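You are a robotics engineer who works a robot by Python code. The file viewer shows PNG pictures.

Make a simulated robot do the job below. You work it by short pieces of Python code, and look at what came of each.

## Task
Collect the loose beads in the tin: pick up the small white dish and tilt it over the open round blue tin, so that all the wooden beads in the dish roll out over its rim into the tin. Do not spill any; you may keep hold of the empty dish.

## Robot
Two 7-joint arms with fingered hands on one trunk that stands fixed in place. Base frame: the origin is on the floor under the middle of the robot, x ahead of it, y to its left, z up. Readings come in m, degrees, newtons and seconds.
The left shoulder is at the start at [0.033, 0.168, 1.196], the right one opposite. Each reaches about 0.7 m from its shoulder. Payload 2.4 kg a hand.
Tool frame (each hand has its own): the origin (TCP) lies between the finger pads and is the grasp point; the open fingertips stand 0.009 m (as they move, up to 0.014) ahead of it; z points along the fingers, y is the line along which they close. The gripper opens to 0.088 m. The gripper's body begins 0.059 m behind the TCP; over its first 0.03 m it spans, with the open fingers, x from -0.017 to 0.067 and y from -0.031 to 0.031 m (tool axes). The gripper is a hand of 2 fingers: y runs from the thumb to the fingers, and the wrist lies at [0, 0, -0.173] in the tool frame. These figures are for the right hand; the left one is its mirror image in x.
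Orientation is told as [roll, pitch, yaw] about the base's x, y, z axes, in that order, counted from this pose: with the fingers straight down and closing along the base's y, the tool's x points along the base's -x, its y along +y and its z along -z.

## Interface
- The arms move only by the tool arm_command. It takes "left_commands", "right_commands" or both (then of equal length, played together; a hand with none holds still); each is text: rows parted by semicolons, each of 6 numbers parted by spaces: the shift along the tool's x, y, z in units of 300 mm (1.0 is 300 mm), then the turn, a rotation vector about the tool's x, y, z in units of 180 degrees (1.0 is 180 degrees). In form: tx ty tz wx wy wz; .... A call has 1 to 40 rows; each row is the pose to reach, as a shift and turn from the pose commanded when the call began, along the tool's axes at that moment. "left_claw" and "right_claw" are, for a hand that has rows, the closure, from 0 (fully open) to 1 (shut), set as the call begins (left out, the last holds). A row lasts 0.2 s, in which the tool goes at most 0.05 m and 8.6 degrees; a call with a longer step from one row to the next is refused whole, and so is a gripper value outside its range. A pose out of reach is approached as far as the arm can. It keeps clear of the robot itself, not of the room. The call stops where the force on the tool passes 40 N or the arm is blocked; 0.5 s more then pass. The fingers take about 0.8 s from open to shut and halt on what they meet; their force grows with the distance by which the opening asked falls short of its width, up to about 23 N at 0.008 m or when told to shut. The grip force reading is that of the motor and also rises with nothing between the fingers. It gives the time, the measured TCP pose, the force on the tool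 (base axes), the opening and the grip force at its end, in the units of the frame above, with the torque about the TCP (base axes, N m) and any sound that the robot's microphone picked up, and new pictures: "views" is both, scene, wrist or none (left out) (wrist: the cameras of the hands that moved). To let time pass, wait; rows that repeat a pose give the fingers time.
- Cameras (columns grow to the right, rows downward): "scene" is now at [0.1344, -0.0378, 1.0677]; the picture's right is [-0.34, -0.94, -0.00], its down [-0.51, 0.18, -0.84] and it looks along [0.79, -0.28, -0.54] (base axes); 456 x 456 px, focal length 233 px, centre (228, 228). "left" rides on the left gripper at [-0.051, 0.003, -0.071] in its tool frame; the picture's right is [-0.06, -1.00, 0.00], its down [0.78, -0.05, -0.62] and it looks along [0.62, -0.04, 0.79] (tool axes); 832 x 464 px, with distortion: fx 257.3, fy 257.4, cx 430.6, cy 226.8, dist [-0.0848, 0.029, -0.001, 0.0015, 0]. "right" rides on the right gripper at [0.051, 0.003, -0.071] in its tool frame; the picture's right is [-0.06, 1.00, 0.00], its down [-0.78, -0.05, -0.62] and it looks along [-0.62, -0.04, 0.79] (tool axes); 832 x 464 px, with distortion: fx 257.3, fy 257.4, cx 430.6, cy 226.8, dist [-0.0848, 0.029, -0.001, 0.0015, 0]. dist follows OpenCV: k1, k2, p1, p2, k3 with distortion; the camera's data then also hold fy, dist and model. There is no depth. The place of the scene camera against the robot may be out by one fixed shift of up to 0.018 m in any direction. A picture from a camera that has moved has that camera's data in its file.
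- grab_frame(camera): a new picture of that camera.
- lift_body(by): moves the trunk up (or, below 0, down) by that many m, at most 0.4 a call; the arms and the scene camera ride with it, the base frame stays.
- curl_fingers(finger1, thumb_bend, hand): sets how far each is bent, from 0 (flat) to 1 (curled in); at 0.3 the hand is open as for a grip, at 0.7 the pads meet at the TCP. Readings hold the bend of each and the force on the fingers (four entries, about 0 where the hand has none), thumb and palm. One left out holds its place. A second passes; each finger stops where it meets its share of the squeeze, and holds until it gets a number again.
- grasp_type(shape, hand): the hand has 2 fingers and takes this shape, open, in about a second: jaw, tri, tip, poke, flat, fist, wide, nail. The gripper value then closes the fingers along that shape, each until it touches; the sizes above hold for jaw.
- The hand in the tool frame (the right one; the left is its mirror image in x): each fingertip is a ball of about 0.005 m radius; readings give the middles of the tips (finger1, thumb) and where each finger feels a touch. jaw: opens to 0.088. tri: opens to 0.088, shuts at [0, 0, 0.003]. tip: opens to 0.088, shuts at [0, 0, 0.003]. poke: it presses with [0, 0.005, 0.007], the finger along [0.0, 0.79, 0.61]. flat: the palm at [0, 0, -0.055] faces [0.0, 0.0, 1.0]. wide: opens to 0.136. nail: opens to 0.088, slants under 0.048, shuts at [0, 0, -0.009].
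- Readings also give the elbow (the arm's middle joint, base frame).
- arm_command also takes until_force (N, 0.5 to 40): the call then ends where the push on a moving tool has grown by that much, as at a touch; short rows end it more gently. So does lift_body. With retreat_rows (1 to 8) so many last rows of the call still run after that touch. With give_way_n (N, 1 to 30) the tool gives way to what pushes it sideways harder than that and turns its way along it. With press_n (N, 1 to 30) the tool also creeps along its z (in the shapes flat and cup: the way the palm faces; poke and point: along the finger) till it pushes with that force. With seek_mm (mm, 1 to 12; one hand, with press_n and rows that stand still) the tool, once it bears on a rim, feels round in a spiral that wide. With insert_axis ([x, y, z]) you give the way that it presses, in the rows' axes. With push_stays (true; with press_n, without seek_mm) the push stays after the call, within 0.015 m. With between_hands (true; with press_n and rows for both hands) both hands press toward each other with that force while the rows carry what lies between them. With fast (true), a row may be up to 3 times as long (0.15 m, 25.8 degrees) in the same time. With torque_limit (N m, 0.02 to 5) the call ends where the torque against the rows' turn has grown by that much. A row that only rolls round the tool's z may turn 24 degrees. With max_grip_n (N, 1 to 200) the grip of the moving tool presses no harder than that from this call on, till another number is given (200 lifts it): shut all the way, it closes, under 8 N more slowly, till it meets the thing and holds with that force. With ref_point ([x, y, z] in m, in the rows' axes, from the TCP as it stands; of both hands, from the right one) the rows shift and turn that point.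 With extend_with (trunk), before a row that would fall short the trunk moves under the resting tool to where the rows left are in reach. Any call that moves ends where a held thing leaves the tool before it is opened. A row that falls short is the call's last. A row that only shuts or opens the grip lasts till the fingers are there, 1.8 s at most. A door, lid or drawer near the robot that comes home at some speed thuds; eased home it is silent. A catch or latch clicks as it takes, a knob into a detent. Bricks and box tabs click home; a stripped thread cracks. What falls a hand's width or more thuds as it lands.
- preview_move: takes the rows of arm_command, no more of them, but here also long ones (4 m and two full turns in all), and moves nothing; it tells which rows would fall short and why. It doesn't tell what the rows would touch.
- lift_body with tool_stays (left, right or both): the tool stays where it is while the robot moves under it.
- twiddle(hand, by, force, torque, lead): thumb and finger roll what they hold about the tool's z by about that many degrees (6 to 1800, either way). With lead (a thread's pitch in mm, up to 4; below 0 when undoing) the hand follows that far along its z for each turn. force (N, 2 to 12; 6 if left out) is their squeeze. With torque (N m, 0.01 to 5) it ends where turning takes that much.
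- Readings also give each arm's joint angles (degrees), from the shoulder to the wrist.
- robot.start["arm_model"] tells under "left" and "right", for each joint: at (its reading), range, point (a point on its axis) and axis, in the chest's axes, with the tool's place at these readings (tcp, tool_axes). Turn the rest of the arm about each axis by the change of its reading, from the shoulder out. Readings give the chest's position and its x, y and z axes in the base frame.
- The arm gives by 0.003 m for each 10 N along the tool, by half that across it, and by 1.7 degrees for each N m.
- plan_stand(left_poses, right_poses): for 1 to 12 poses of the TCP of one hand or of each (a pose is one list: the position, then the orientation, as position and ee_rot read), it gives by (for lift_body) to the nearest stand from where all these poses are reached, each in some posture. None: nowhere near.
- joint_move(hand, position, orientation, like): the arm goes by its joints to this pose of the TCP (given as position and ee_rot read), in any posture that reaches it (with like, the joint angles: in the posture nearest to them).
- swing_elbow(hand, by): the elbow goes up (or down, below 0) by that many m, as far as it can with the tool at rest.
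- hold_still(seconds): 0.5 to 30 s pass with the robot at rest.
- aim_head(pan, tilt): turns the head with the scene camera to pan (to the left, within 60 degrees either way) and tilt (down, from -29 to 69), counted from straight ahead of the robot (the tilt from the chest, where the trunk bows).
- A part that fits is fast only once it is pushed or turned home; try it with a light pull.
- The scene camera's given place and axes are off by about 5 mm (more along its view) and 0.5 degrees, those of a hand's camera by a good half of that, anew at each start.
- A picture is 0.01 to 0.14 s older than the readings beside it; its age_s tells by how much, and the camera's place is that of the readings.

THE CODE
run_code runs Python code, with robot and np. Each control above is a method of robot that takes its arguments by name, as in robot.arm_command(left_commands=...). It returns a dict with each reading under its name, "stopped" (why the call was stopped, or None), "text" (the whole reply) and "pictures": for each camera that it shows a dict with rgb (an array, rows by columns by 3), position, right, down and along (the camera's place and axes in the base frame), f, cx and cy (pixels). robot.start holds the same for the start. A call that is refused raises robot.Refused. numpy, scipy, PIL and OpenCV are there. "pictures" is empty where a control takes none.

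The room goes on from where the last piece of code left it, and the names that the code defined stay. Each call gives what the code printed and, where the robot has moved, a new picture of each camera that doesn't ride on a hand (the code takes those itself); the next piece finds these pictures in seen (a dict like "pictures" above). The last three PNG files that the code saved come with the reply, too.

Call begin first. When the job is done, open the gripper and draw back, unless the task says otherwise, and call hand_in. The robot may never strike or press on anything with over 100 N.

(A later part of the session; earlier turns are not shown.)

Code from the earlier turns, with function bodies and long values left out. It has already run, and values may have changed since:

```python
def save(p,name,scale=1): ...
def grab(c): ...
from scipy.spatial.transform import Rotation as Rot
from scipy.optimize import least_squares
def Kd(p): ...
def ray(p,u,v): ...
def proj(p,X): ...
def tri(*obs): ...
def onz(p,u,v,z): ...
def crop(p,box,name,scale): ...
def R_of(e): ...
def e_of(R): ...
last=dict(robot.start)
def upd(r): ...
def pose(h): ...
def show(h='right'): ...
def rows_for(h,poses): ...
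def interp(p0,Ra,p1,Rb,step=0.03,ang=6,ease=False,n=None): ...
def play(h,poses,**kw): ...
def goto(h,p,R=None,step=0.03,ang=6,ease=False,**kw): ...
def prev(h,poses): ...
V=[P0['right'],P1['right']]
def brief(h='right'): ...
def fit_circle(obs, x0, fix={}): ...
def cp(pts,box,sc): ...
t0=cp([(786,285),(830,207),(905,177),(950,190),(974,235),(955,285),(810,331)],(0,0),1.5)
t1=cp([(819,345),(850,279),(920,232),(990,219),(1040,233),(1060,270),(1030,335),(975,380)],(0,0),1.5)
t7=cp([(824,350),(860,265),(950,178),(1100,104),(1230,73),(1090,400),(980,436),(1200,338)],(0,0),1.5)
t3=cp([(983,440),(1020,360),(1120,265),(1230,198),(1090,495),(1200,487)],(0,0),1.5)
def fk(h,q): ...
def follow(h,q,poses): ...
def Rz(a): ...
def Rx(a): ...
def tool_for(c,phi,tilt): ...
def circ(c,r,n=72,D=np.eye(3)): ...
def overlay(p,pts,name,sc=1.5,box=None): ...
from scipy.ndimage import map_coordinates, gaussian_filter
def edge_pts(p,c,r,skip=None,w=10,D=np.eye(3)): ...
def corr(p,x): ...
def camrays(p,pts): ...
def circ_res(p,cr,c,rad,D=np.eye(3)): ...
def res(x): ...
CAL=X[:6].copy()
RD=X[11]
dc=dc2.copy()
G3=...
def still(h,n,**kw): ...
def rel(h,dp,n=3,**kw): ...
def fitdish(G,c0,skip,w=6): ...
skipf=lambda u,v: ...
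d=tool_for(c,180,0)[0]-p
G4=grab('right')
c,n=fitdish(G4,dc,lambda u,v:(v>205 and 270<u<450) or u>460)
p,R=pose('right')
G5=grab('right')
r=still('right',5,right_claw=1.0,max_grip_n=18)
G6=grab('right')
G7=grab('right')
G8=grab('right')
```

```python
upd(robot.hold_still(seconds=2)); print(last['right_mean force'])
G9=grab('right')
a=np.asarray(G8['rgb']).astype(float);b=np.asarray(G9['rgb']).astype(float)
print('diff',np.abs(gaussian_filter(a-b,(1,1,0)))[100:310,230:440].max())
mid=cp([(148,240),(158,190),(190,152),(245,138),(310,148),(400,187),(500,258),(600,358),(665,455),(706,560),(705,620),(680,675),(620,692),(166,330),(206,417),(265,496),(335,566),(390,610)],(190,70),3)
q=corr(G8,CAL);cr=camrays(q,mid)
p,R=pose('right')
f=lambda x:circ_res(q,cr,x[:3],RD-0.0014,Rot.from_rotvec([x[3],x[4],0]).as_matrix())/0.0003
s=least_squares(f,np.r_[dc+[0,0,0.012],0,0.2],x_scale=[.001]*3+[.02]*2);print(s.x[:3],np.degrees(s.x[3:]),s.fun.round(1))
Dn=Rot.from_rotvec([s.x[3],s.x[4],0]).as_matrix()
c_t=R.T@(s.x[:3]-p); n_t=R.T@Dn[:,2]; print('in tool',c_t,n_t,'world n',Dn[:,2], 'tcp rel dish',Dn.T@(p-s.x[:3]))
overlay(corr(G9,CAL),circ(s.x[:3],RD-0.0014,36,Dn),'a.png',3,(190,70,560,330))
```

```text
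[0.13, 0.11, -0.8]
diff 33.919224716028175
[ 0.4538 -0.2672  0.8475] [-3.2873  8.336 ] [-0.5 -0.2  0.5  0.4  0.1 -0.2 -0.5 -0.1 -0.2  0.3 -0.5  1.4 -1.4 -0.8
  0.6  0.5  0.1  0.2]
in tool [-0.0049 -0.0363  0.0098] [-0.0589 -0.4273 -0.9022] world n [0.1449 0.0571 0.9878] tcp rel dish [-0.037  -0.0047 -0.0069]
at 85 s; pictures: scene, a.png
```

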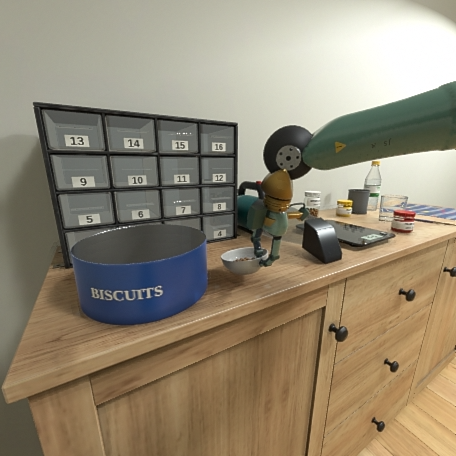

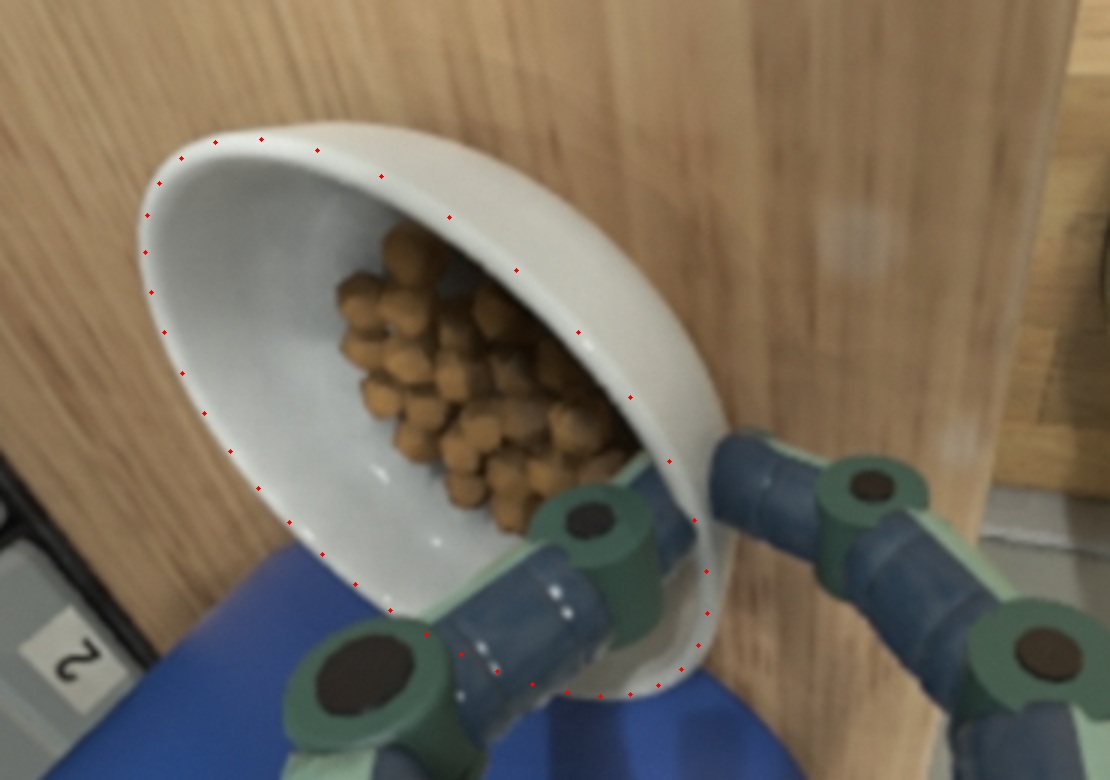

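```python
tin,res=fit_circle([(corr(V[0],CAL),t0),(corr(V[1],CAL),t1),(corr(V[7],CAL),t7),(corr(V[3],CAL),t3)],[0.5,-0.12,0.9,0.1]);print(tin,res)
tc=tin[:2].copy()
zt=n_t/np.linalg.norm(n_t); yt=-c_t-(-c_t@zt)*zt; yt/=np.linalg.norm(yt); xt=np.cross(yt,zt)
Dt=np.c_[xt,yt,zt]   # dish axes in tool frame
Rg=Dt.T; pg=-Dt.T@c_t
print(pg,e_of(Rg))
def dish_now():
    p,R=pose('right'); D=R@Dt; c=p+R@c_t
    return c,np.degrees(np.arctan2(-D[0,0],D[1,0]))*-1*-1 if False else np.degrees(np.arctan2(D[1,0],D[0,0]))+90,np.degrees(np.arccos(D[2,2])),D
print(dish_now()[:3])
def check(name,sc=3,box=(190,70,560,330)):
    G=grab('right'); c,_,_,D=dish_now()
    overlay(corr(G,CAL),circ(c,RD-0.0014,36,D),name,sc,box); return G
goto('right',*tool_for([0.455,-0.275,0.895],186,6),step=0.008,ang=2,ease=True); brief()
goto('right',*tool_for([0.462,-0.270,0.952],184,5),step=0.008,ang=2,ease=True); brief()
print(dish_now()[:3]); G=check('a.png')
```

```text
[ 0.5028 -0.1073  0.8857  0.0962] [ 1.4  2.5  1.5 -1.2 -0.5 -0.8 -1.7  0.3  2.3  0.8 -1.1 -0.6  0.5  0.5
  1.3 -1.2 -1.1 -1.7 -1.6 -0.1  2.5  1.3  2.4  0.6 -0.   0.  -0.2 -1.
 -2.2]
[-0.      0.0373 -0.0069] [-25.3459  -3.3746  -6.9958]
(array([ 0.4538, -0.2672,  0.8475]), np.float64(187.41652891505322), np.float64(8.96073025951283))
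87.0 [0.4181, -0.279, 0.893] [-19.3, -2.6, 88.3] q [86.7, 73.4, -87.8, 112.6, -106.4, 69.0, 44.1] el [0.1488, -0.4181, 1.0831] F [-0.1, -0.6, -1.4] w 0.0 None
89.4 [0.4223, -0.2715, 0.9476] [-20.2, -2.5, 86.8] q [92.3, 72.3, -82.9, 113.4, -102.1, 77.7, 45.7] el [0.1537, -0.4179, 1.0919] F [-1.2, 0.0, -1.0] w 0.0 None
(array([ 0.46  , -0.2688,  0.9511]), np.float64(184.0700644285231), np.float64(5.2130218681849785))
at 89 s; pictures: scene, a.png
```

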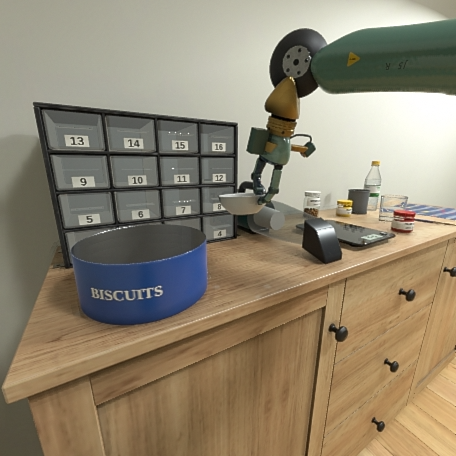

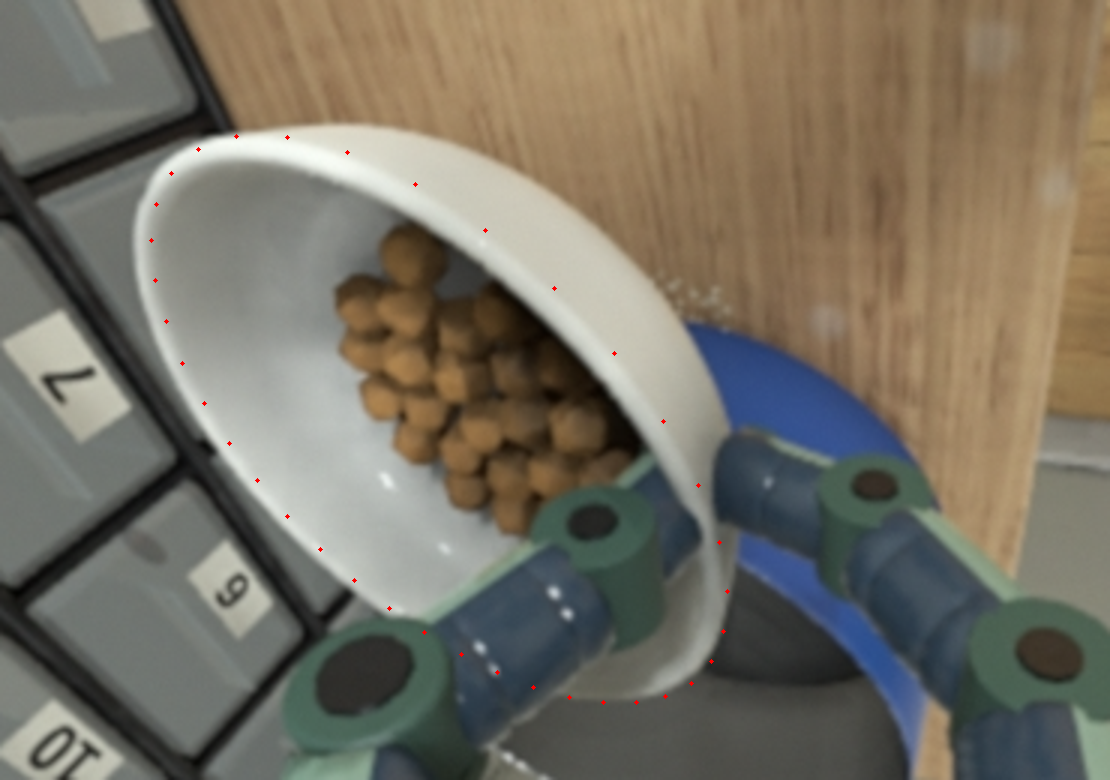

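```python
goto('right',*tool_for([0.475,-0.19,0.952],143,7),step=0.008,ang=2.5,ease=True); brief()
if not last['stopped']:
    goto('right',*tool_for([tc[0],tc[1],0.95],102,13),step=0.008,ang=2.5,ease=True); brief()
print(dish_now()[:3]); G=check('a.png',1.5,None)
Lp=grab('left'); overlay(Lp,circ([*tc,tin[2]],tin[3]),'b.png',3,(420,60,760,280))
save(grab('scene'),'c.png',2)
```

```text
94.8 [0.4454, -0.1683, 0.9497] [-18.6, -2.5, 46.0] q [98.2, 45.3, -88.5, 107.1, -106.2, 95.1, 105.0] el [0.2562, -0.3401, 1.1049] F [-0.6, 0.2, -1.1] w 0.0 None
100.9 [0.4953, -0.0705, 0.9515] [-12.3, -1.8, 4.2] q [96.9, 16.3, -85.2, 69.7, -100.5, 103.1, 137.8] el [0.3142, -0.2175, 1.1023] F [0.6, -0.8, -0.5] w 0.0 None
(array([ 0.503 , -0.1076,  0.9498]), np.float64(101.77598838393145), np.float64(13.12695750672307))
at 101 s; pictures: scene, a.png, b.png, c.png
```

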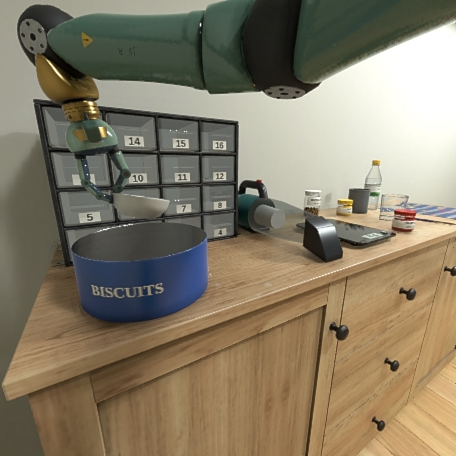

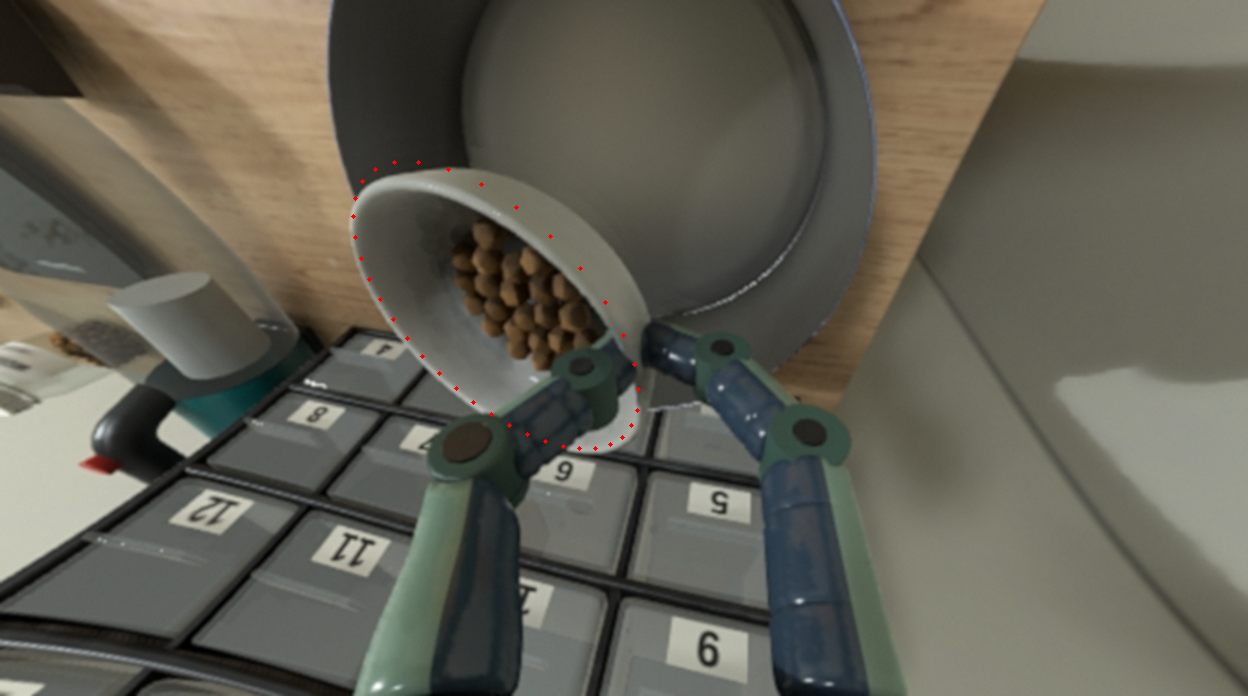

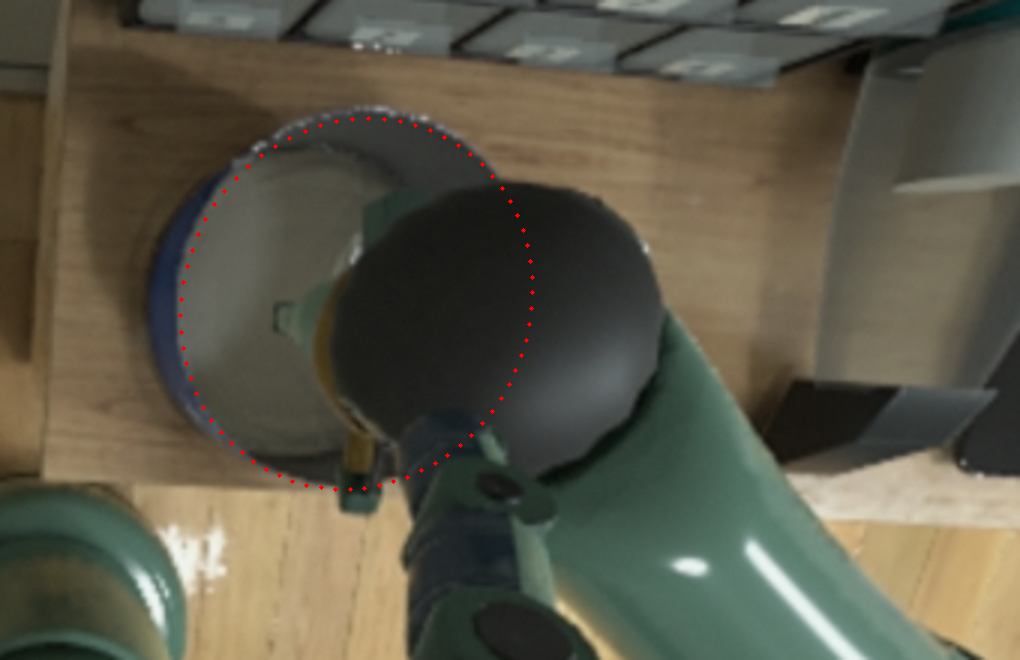

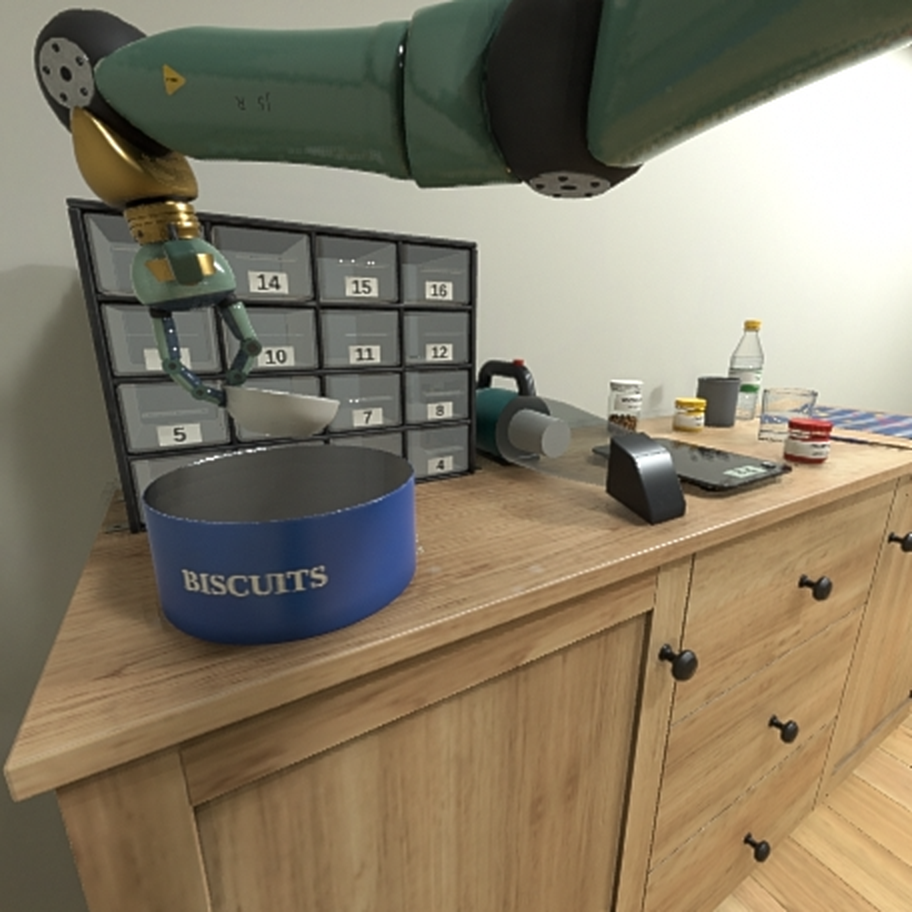

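```python
ph=102; u=np.array([np.cos(np.radians(ph)),np.sin(np.radians(ph))])
def pour_pose(t):
    z=np.interp(t,[13,30,45,60,90,110,125],[0.95,0.905,0.885,0.88,0.885,0.897,0.915])
    off=np.interp(t,[13,30,60,110],[0,0.012,0.022,0.015])
    return tool_for([*(tc+u*off),z],ph,t)
def sound(r):
    return [l for l in r['text'].split('\n') if 'sound' in l.lower() or 'hear' in l.lower()]
r=goto('right',*pour_pose(30),step=0.006,ang=2,ease=True); brief(); print(sound(r))
G=check('a.png',1.5,None)
r=goto('right',*pour_pose(48),step=0.005,ang=1.5,ease=True); brief(); print(sound(r))
G=check('b.png',1.5,None)
crop(grab('left'),(420,60,760,280),'c.png',3)
```

```text
103.9 [0.4938, -0.0604, 0.9187] [4.0, 0.6, 4.2] q [89.6, 21.4, -79.2, 71.1, -95.2, 93.4, 134.7] el [0.3057, -0.243, 1.0695] F [-0.4, 1.0, -1.7] w 0.0 None
[]
108.6 [0.4924, -0.0598, 0.9059] [22.4, 2.9, 4.8] q [82.5, 26.5, -71.5, 69.7, -85.9, 86.3, 126.6] el [0.2925, -0.2663, 1.0448] F [0.0, -0.2, 0.0] w 0.0 None
[]
at 109 s; pictures: scene, a.png, b.png, c.png
```

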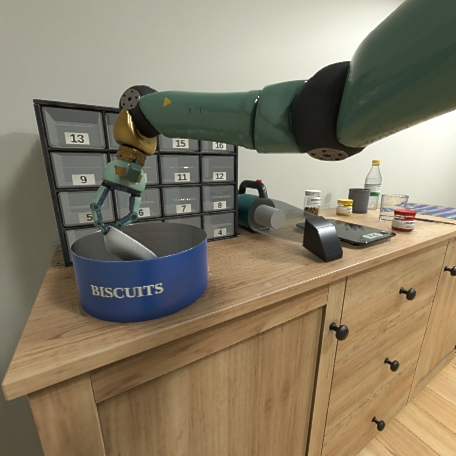

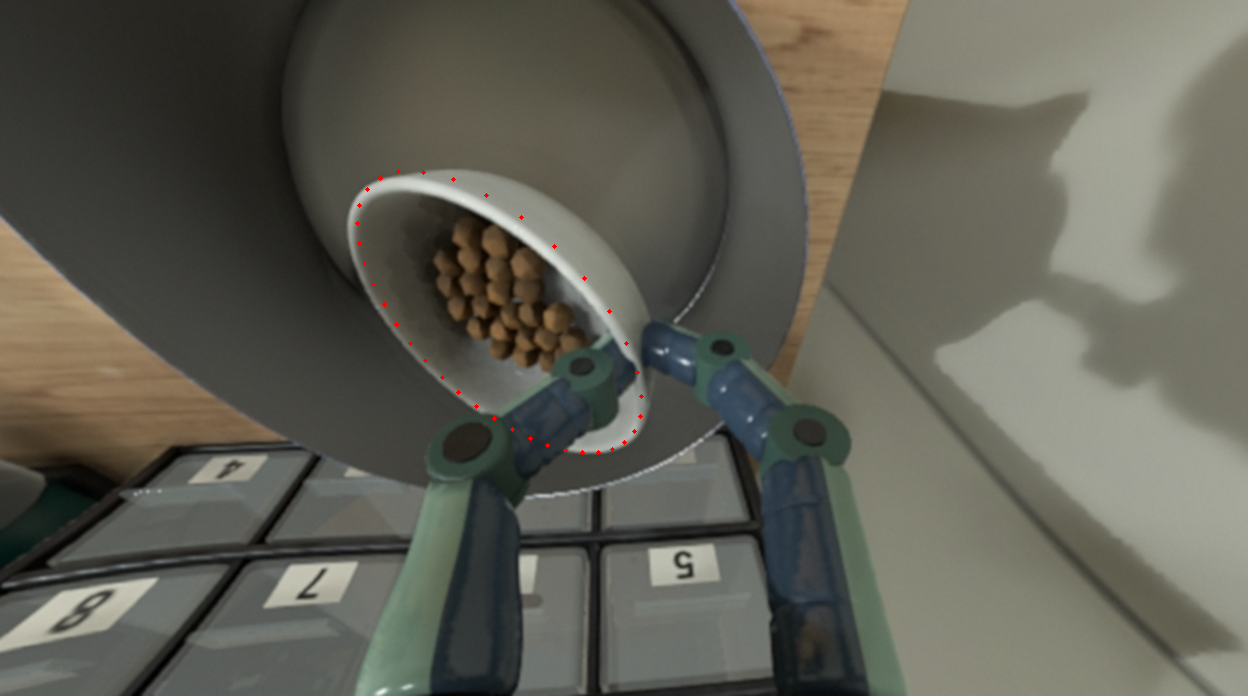

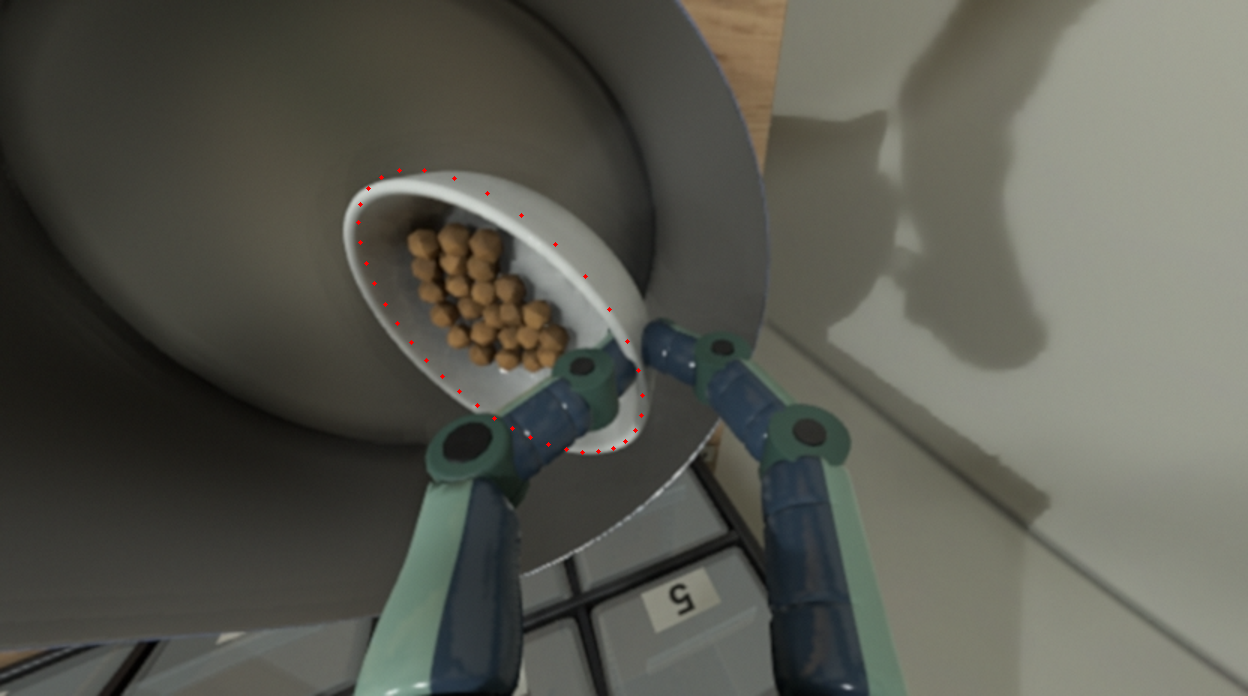

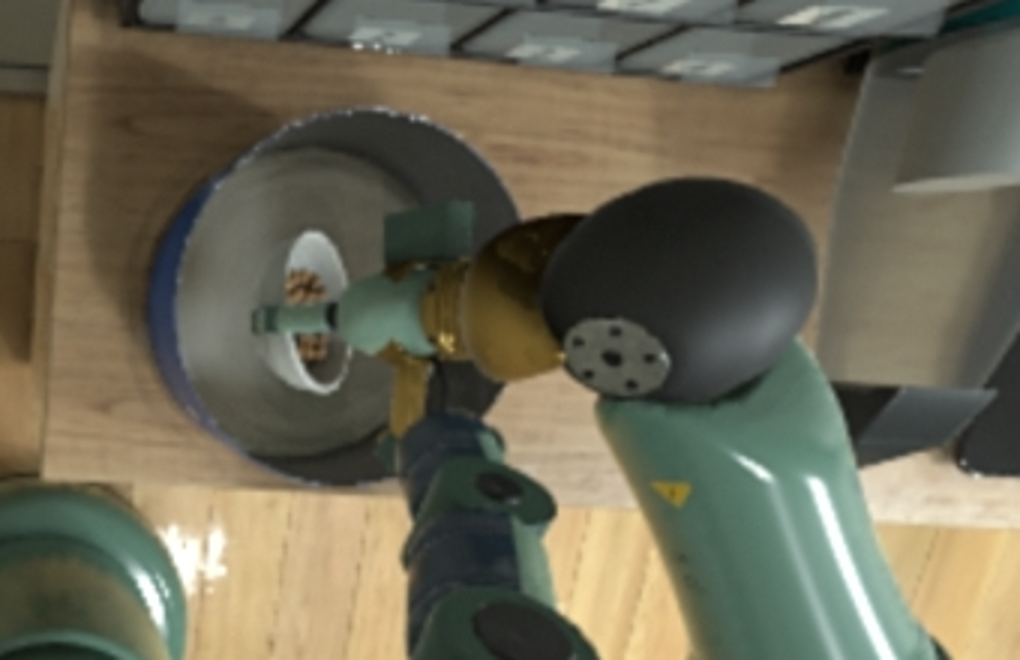

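```python
for t,nm in [(62,'a.png'),(74,'b.png'),(86,'c.png')]:
    r=goto('right',*pour_pose(t),step=0.005,ang=1.0); brief(); print(sound(r))
    G=grab('right'); save(G,nm,1.5)
    if last['stopped']: break
```

```text
111.8 [0.4925, -0.0628, 0.9097] [36.5, 4.6, 5.9] q [77.9, 28.6, -65.1, 65.8, -76.9, 84.2, 118.6] el [0.2873, -0.2757, 1.0263] F [0.0, 0.4, -0.6] w 0.0 None
[]
115.5 [0.4955, -0.0709, 0.9162] [48.2, 5.5, 6.9] q [74.5, 29.2, -59.8, 60.4, -68.9, 84.9, 110.8] el [0.282, -0.2787, 1.0172] F [-0.2, 0.3, -0.9] w 0.0 None
[]
118.4 [0.4969, -0.0796, 0.9221] [59.9, 7.1, 7.8] q [71.4, 28.4, -54.8, 53.3, -60.9, 87.6, 104.3] el [0.2775, -0.2755, 1.0038] F [0.4, 0.1, -0.6] w 0.0 None
[]
at 119 s; pictures: scene, a.png, b.png, c.png
```

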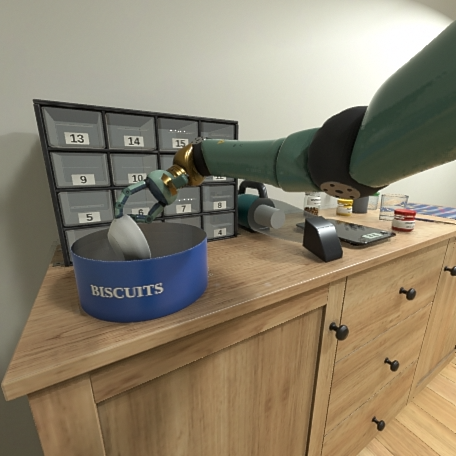

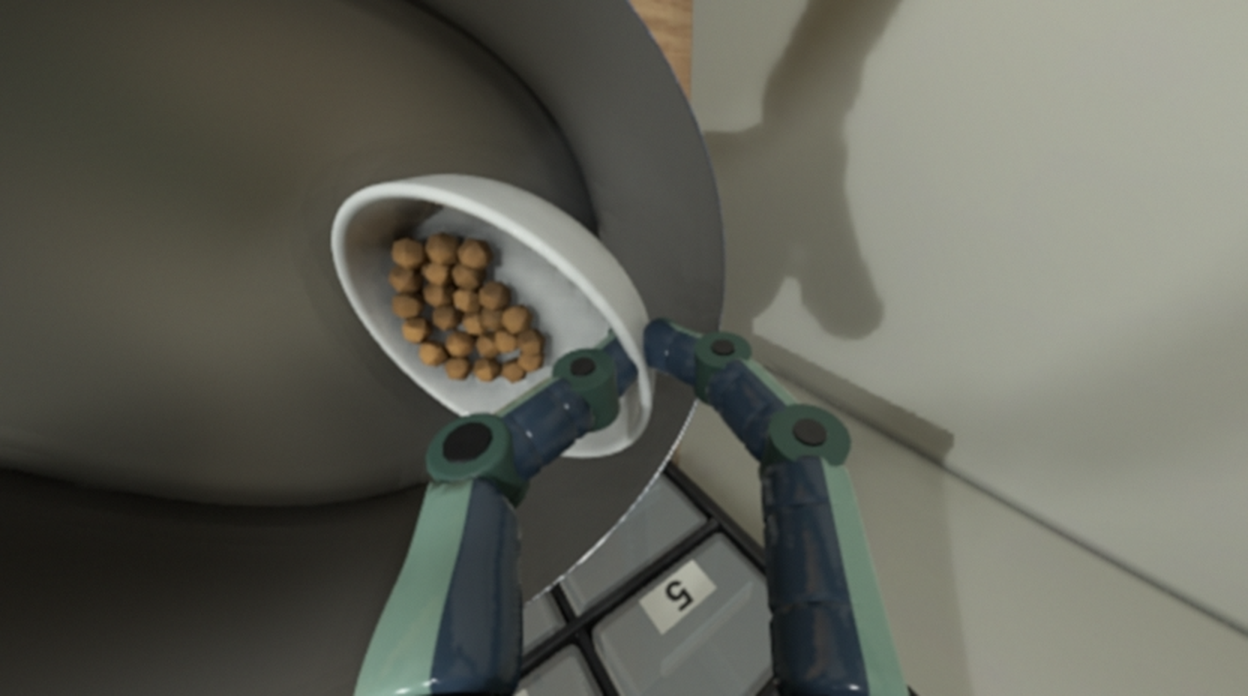

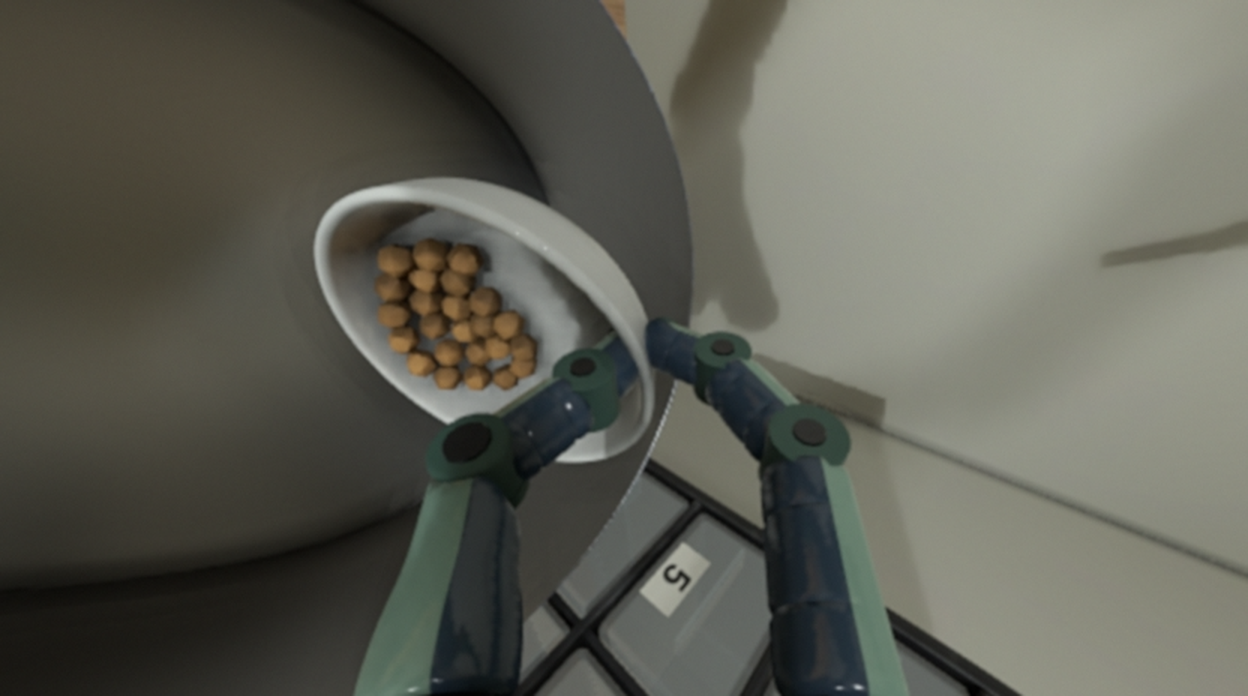

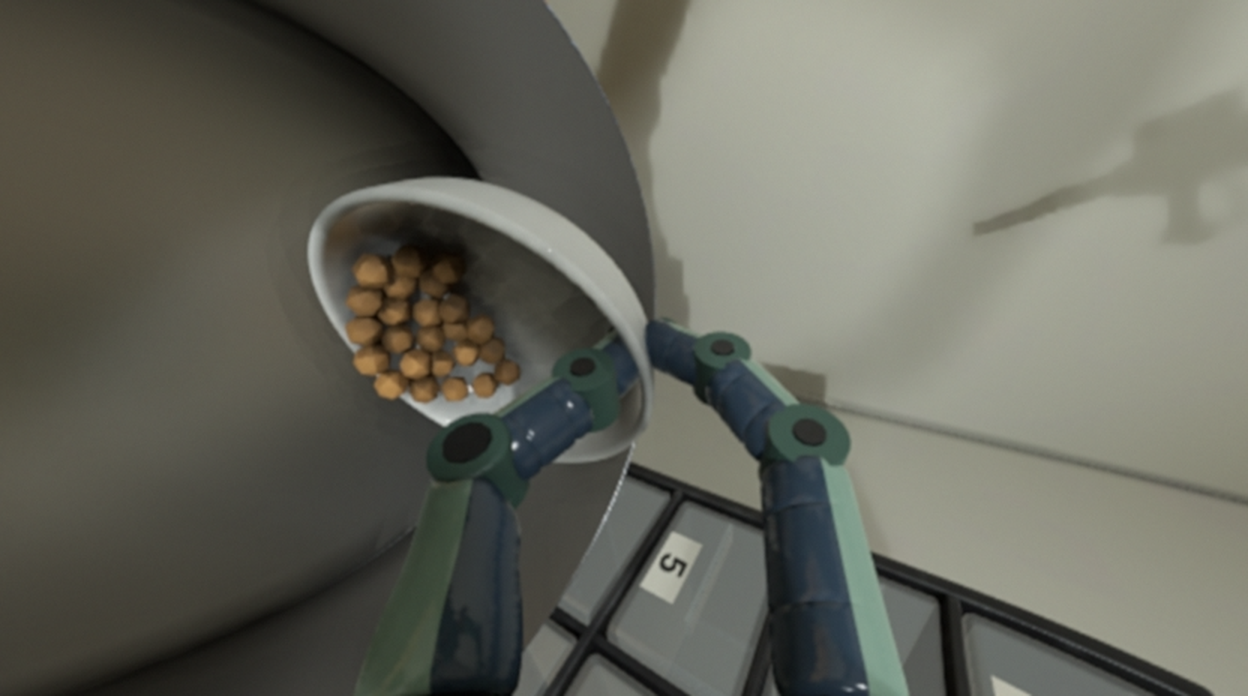

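```python
for t,nm in [(96,'a.png'),(106,'b.png')]:
    r=goto('right',*pour_pose(t),step=0.005,ang=0.8); brief(); print(sound(r))
    upd(robot.hold_still(seconds=1))
    G=grab('right'); save(G,nm,1.5)
    if last['stopped']: break
crop(grab('left'),(420,60,760,280),'c.png',3)
```

```text
121.7 [0.4995, -0.0874, 0.9257] [70.4, 7.1, 9.8] q [69.9, 26.0, -50.7, 44.0, -54.5, 92.6, 97.2] el [0.2762, -0.2669, 0.9979] F [-0.1, -0.3, -0.8] w 0.0 None
[]
126.5 [0.4984, -0.0958, 0.9334] [80.3, 7.9, 10.5] q [68.5, 24.4, -47.1, 37.8, -48.8, 96.5, 93.9] el [0.2767, -0.2596, 0.9926] F [0.3, -0.5, -1.4] w 0.0 None
[]
at 128 s; pictures: scene, a.png, b.png, c.png
```

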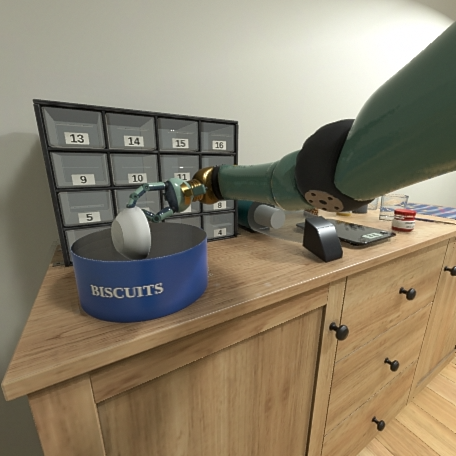

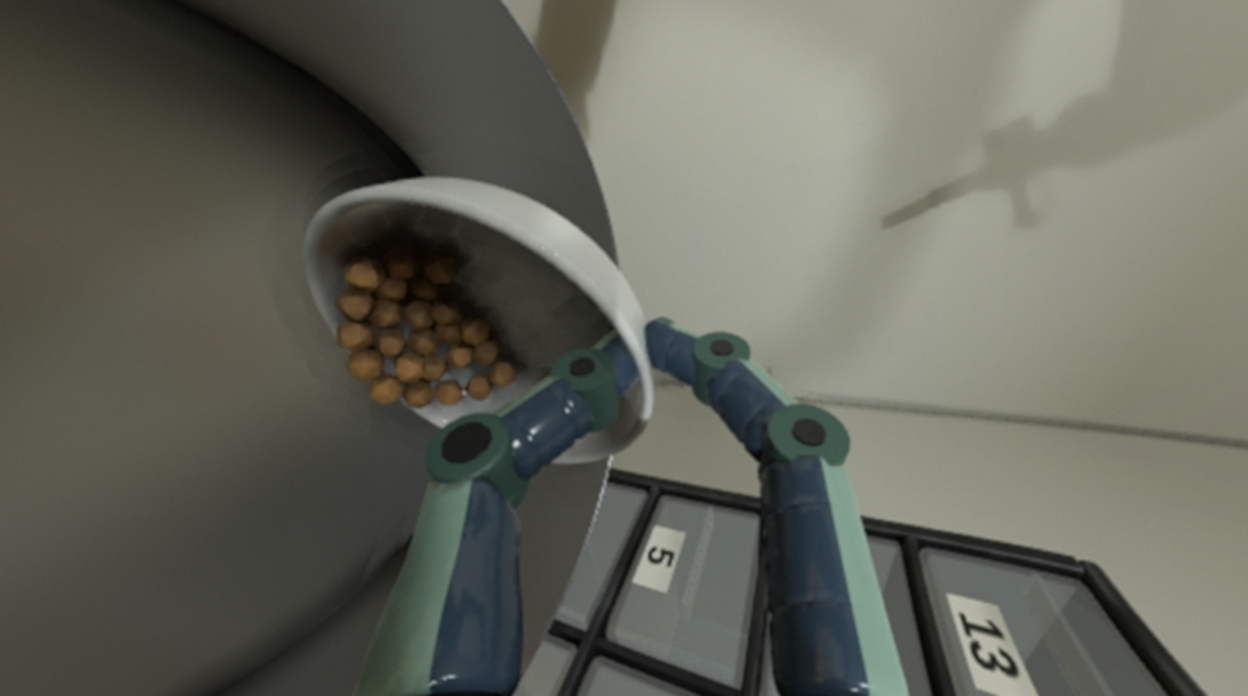

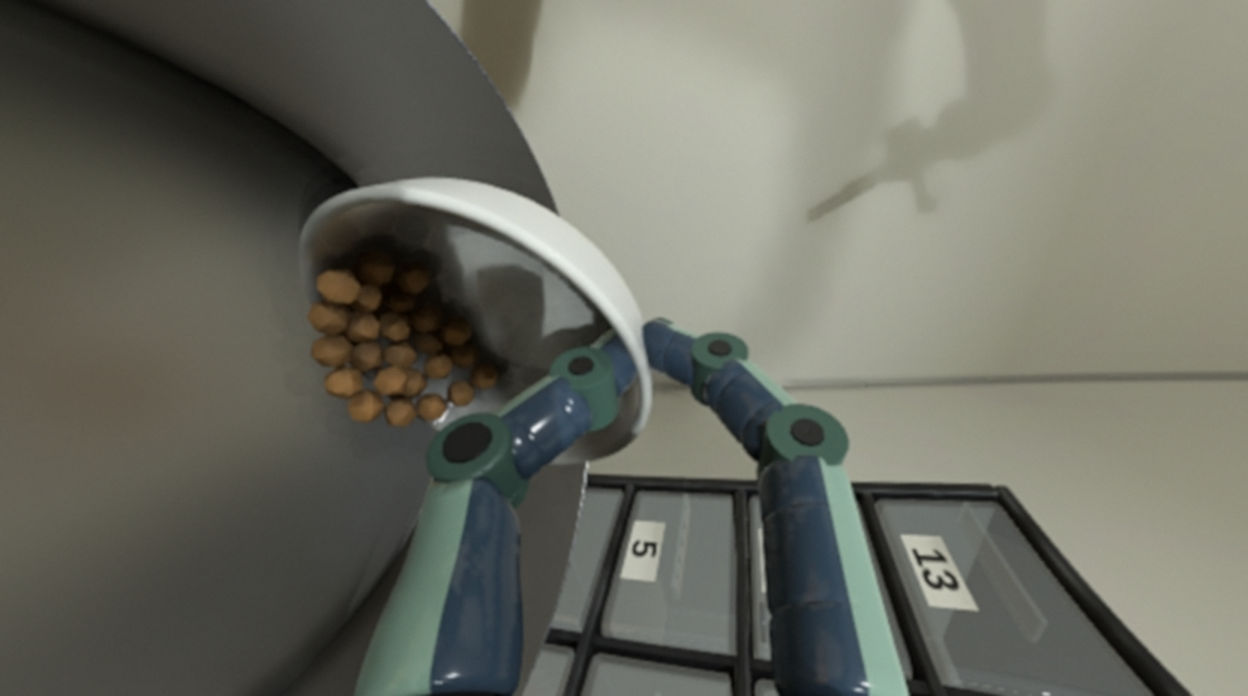

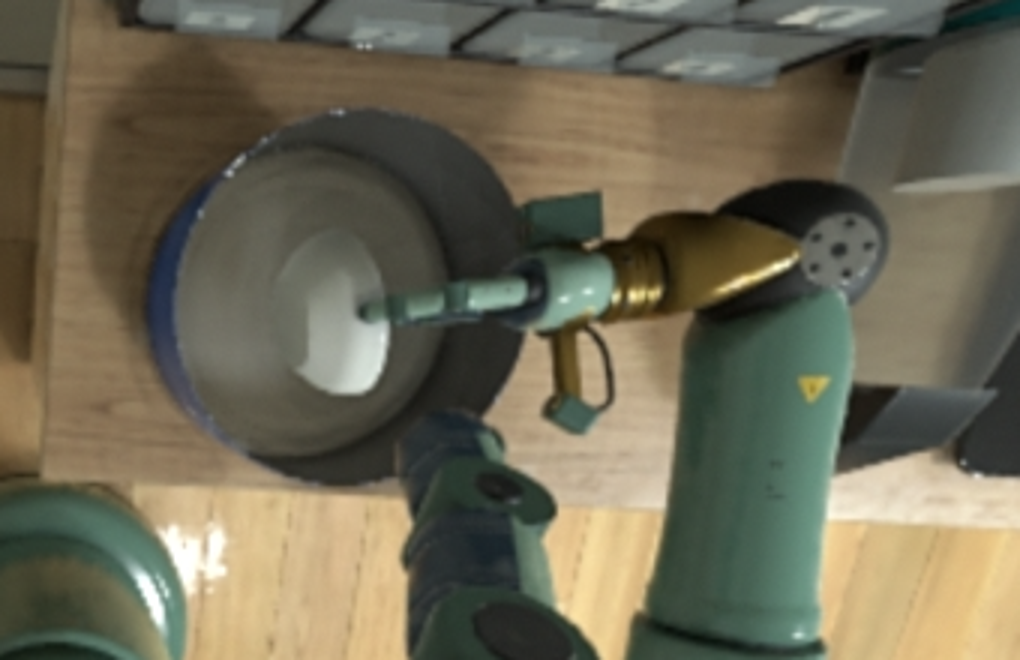

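```python
def pp(t,ph,z,off): 
    u=np.array([np.cos(np.radians(ph)),np.sin(np.radians(ph))])
    return tool_for([*(tc+u*off+[-0.005,0]),z],ph,t)
r=goto('right',*pp(116,97,0.907,0.013),step=0.004,ang=0.8); brief(); print(sound(r))
r=upd(robot.hold_still(seconds=1.5)); print(sound(r),last['right_mean force'])
save(grab('right'),'a.png',1.5)
crop(grab('left'),(420,60,760,280),'b.png',3)
crop(grab('scene'),(50,140,300,330),'c.png',4)
```

```text
130.9 [0.4973, -0.1043, 0.9444] [90.0, 7.3, 7.2] q [63.0, 26.6, -41.8, 42.3, -42.3, 93.3, 94.6] el [0.2676, -0.2727, 0.976] F [-0.5, -1.1, -1.3] w 0.0 None
[]
[] [-0.03, -0.12, -0.76]
at 133 s; pictures: scene, a.png, b.png, c.png
```

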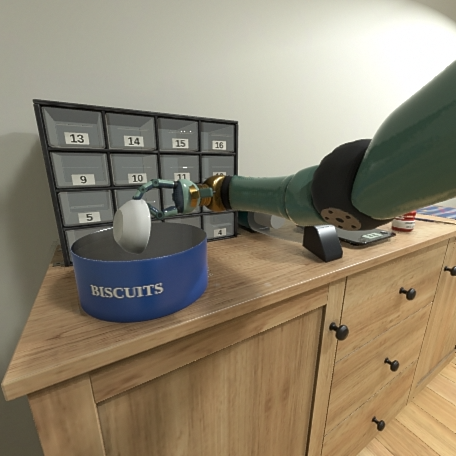

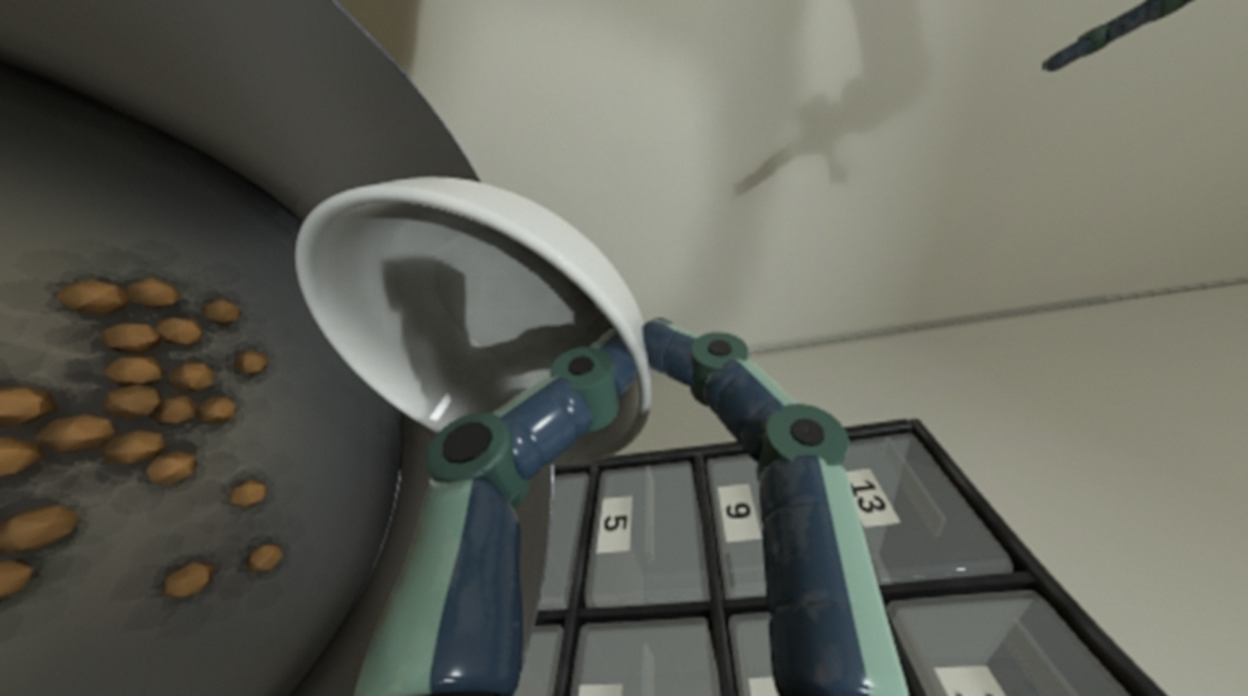

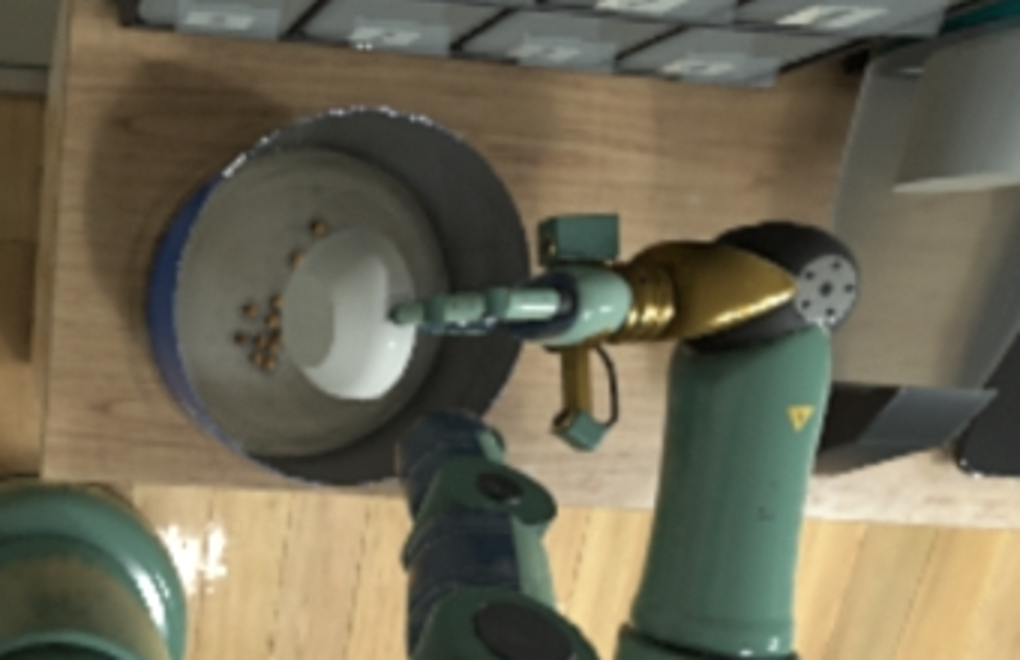

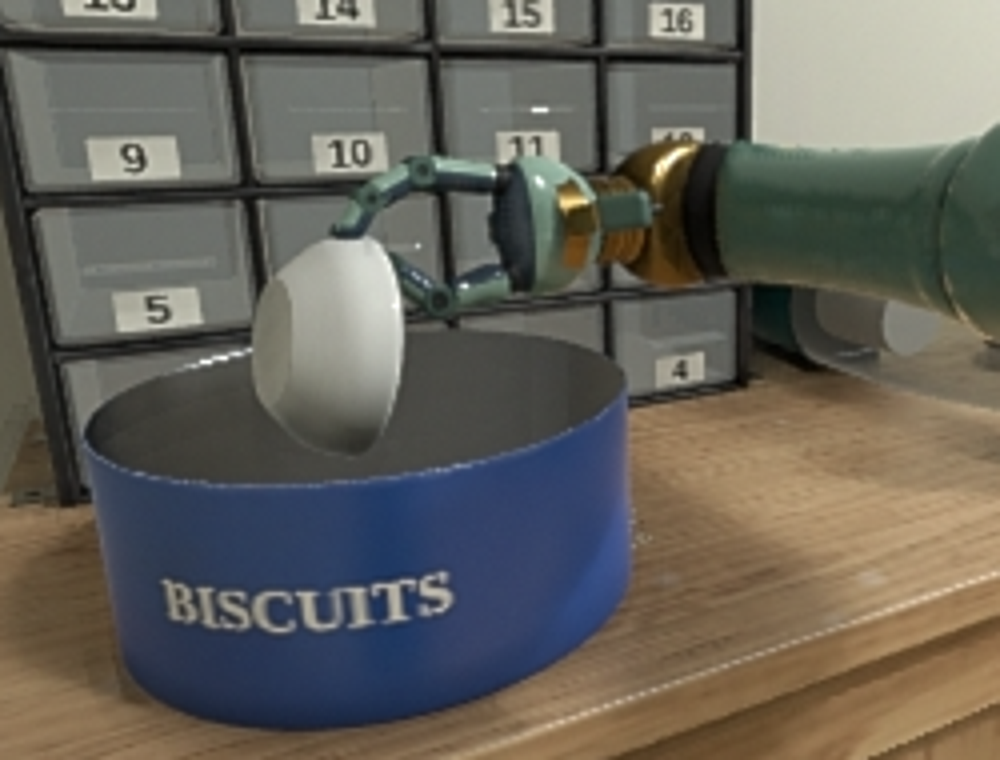

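```python
for k in [((*tc,0.925),100,85),((*tc,0.94),102,50),((*tc,0.952),102,15)]:
    goto('right',*tool_for(*k),step=0.007,ang=2.5); brief()
    if last['stopped']: break
Gt=grab('right'); save(Gt,'a.png',1.5)
if not last['stopped']:
    goto('right',*tool_for([0.475,-0.19,0.952],143,7),step=0.010,ang=3,ease=True); brief()
    goto('right',*tool_for([0.467,-0.295,0.95],184,3),step=0.010,ang=3,ease=True); brief()
check('b.png',1.5,None)
crop(grab('left'),(440,80,680,240),'c.png',5)
```

```text
136.8 [0.5016, -0.0973, 0.96] [59.6, 6.9, 5.8] q [75.3, 31.3, -54.2, 55.1, -59.6, 89.4, 108.7] el [0.281, -0.2897, 1.0231] F [0.4, -0.1, -1.0] w 0.0 None
140.2 [0.4977, -0.0798, 0.9631] [24.0, 3.2, 4.8] q [88.8, 28.2, -69.4, 67.5, -80.9, 92.4, 125.4] el [0.2935, -0.2717, 1.0719] F [0.0, 0.3, -1.8] w 0.0 None
144.0 [0.494, -0.0697, 0.9561] [-10.5, -1.6, 4.4] q [97.5, 17.2, -85.0, 70.5, -98.7, 102.3, 137.8] el [0.3121, -0.2236, 1.1053] F [0.4, 0.0, -1.2] w 0.0 None
149.3 [0.4465, -0.1675, 0.9498] [-18.3, -2.5, 45.5] q [97.5, 45.2, -87.5, 106.6, -106.3, 95.5, 105.0] el [0.2546, -0.3388, 1.1] F [-0.2, -1.0, -1.3] w 0.0 None
154.0 [0.4292, -0.2988, 0.945] [-22.3, -3.0, 87.0] q [93.5, 75.4, -84.5, 110.6, -101.2, 73.9, 40.2] el [0.1395, -0.4237, 1.092] F [-0.5, 0.1, -0.9] w 0.0 None
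at 154 s; pictures: scene, a.png, b.png, c.png
```

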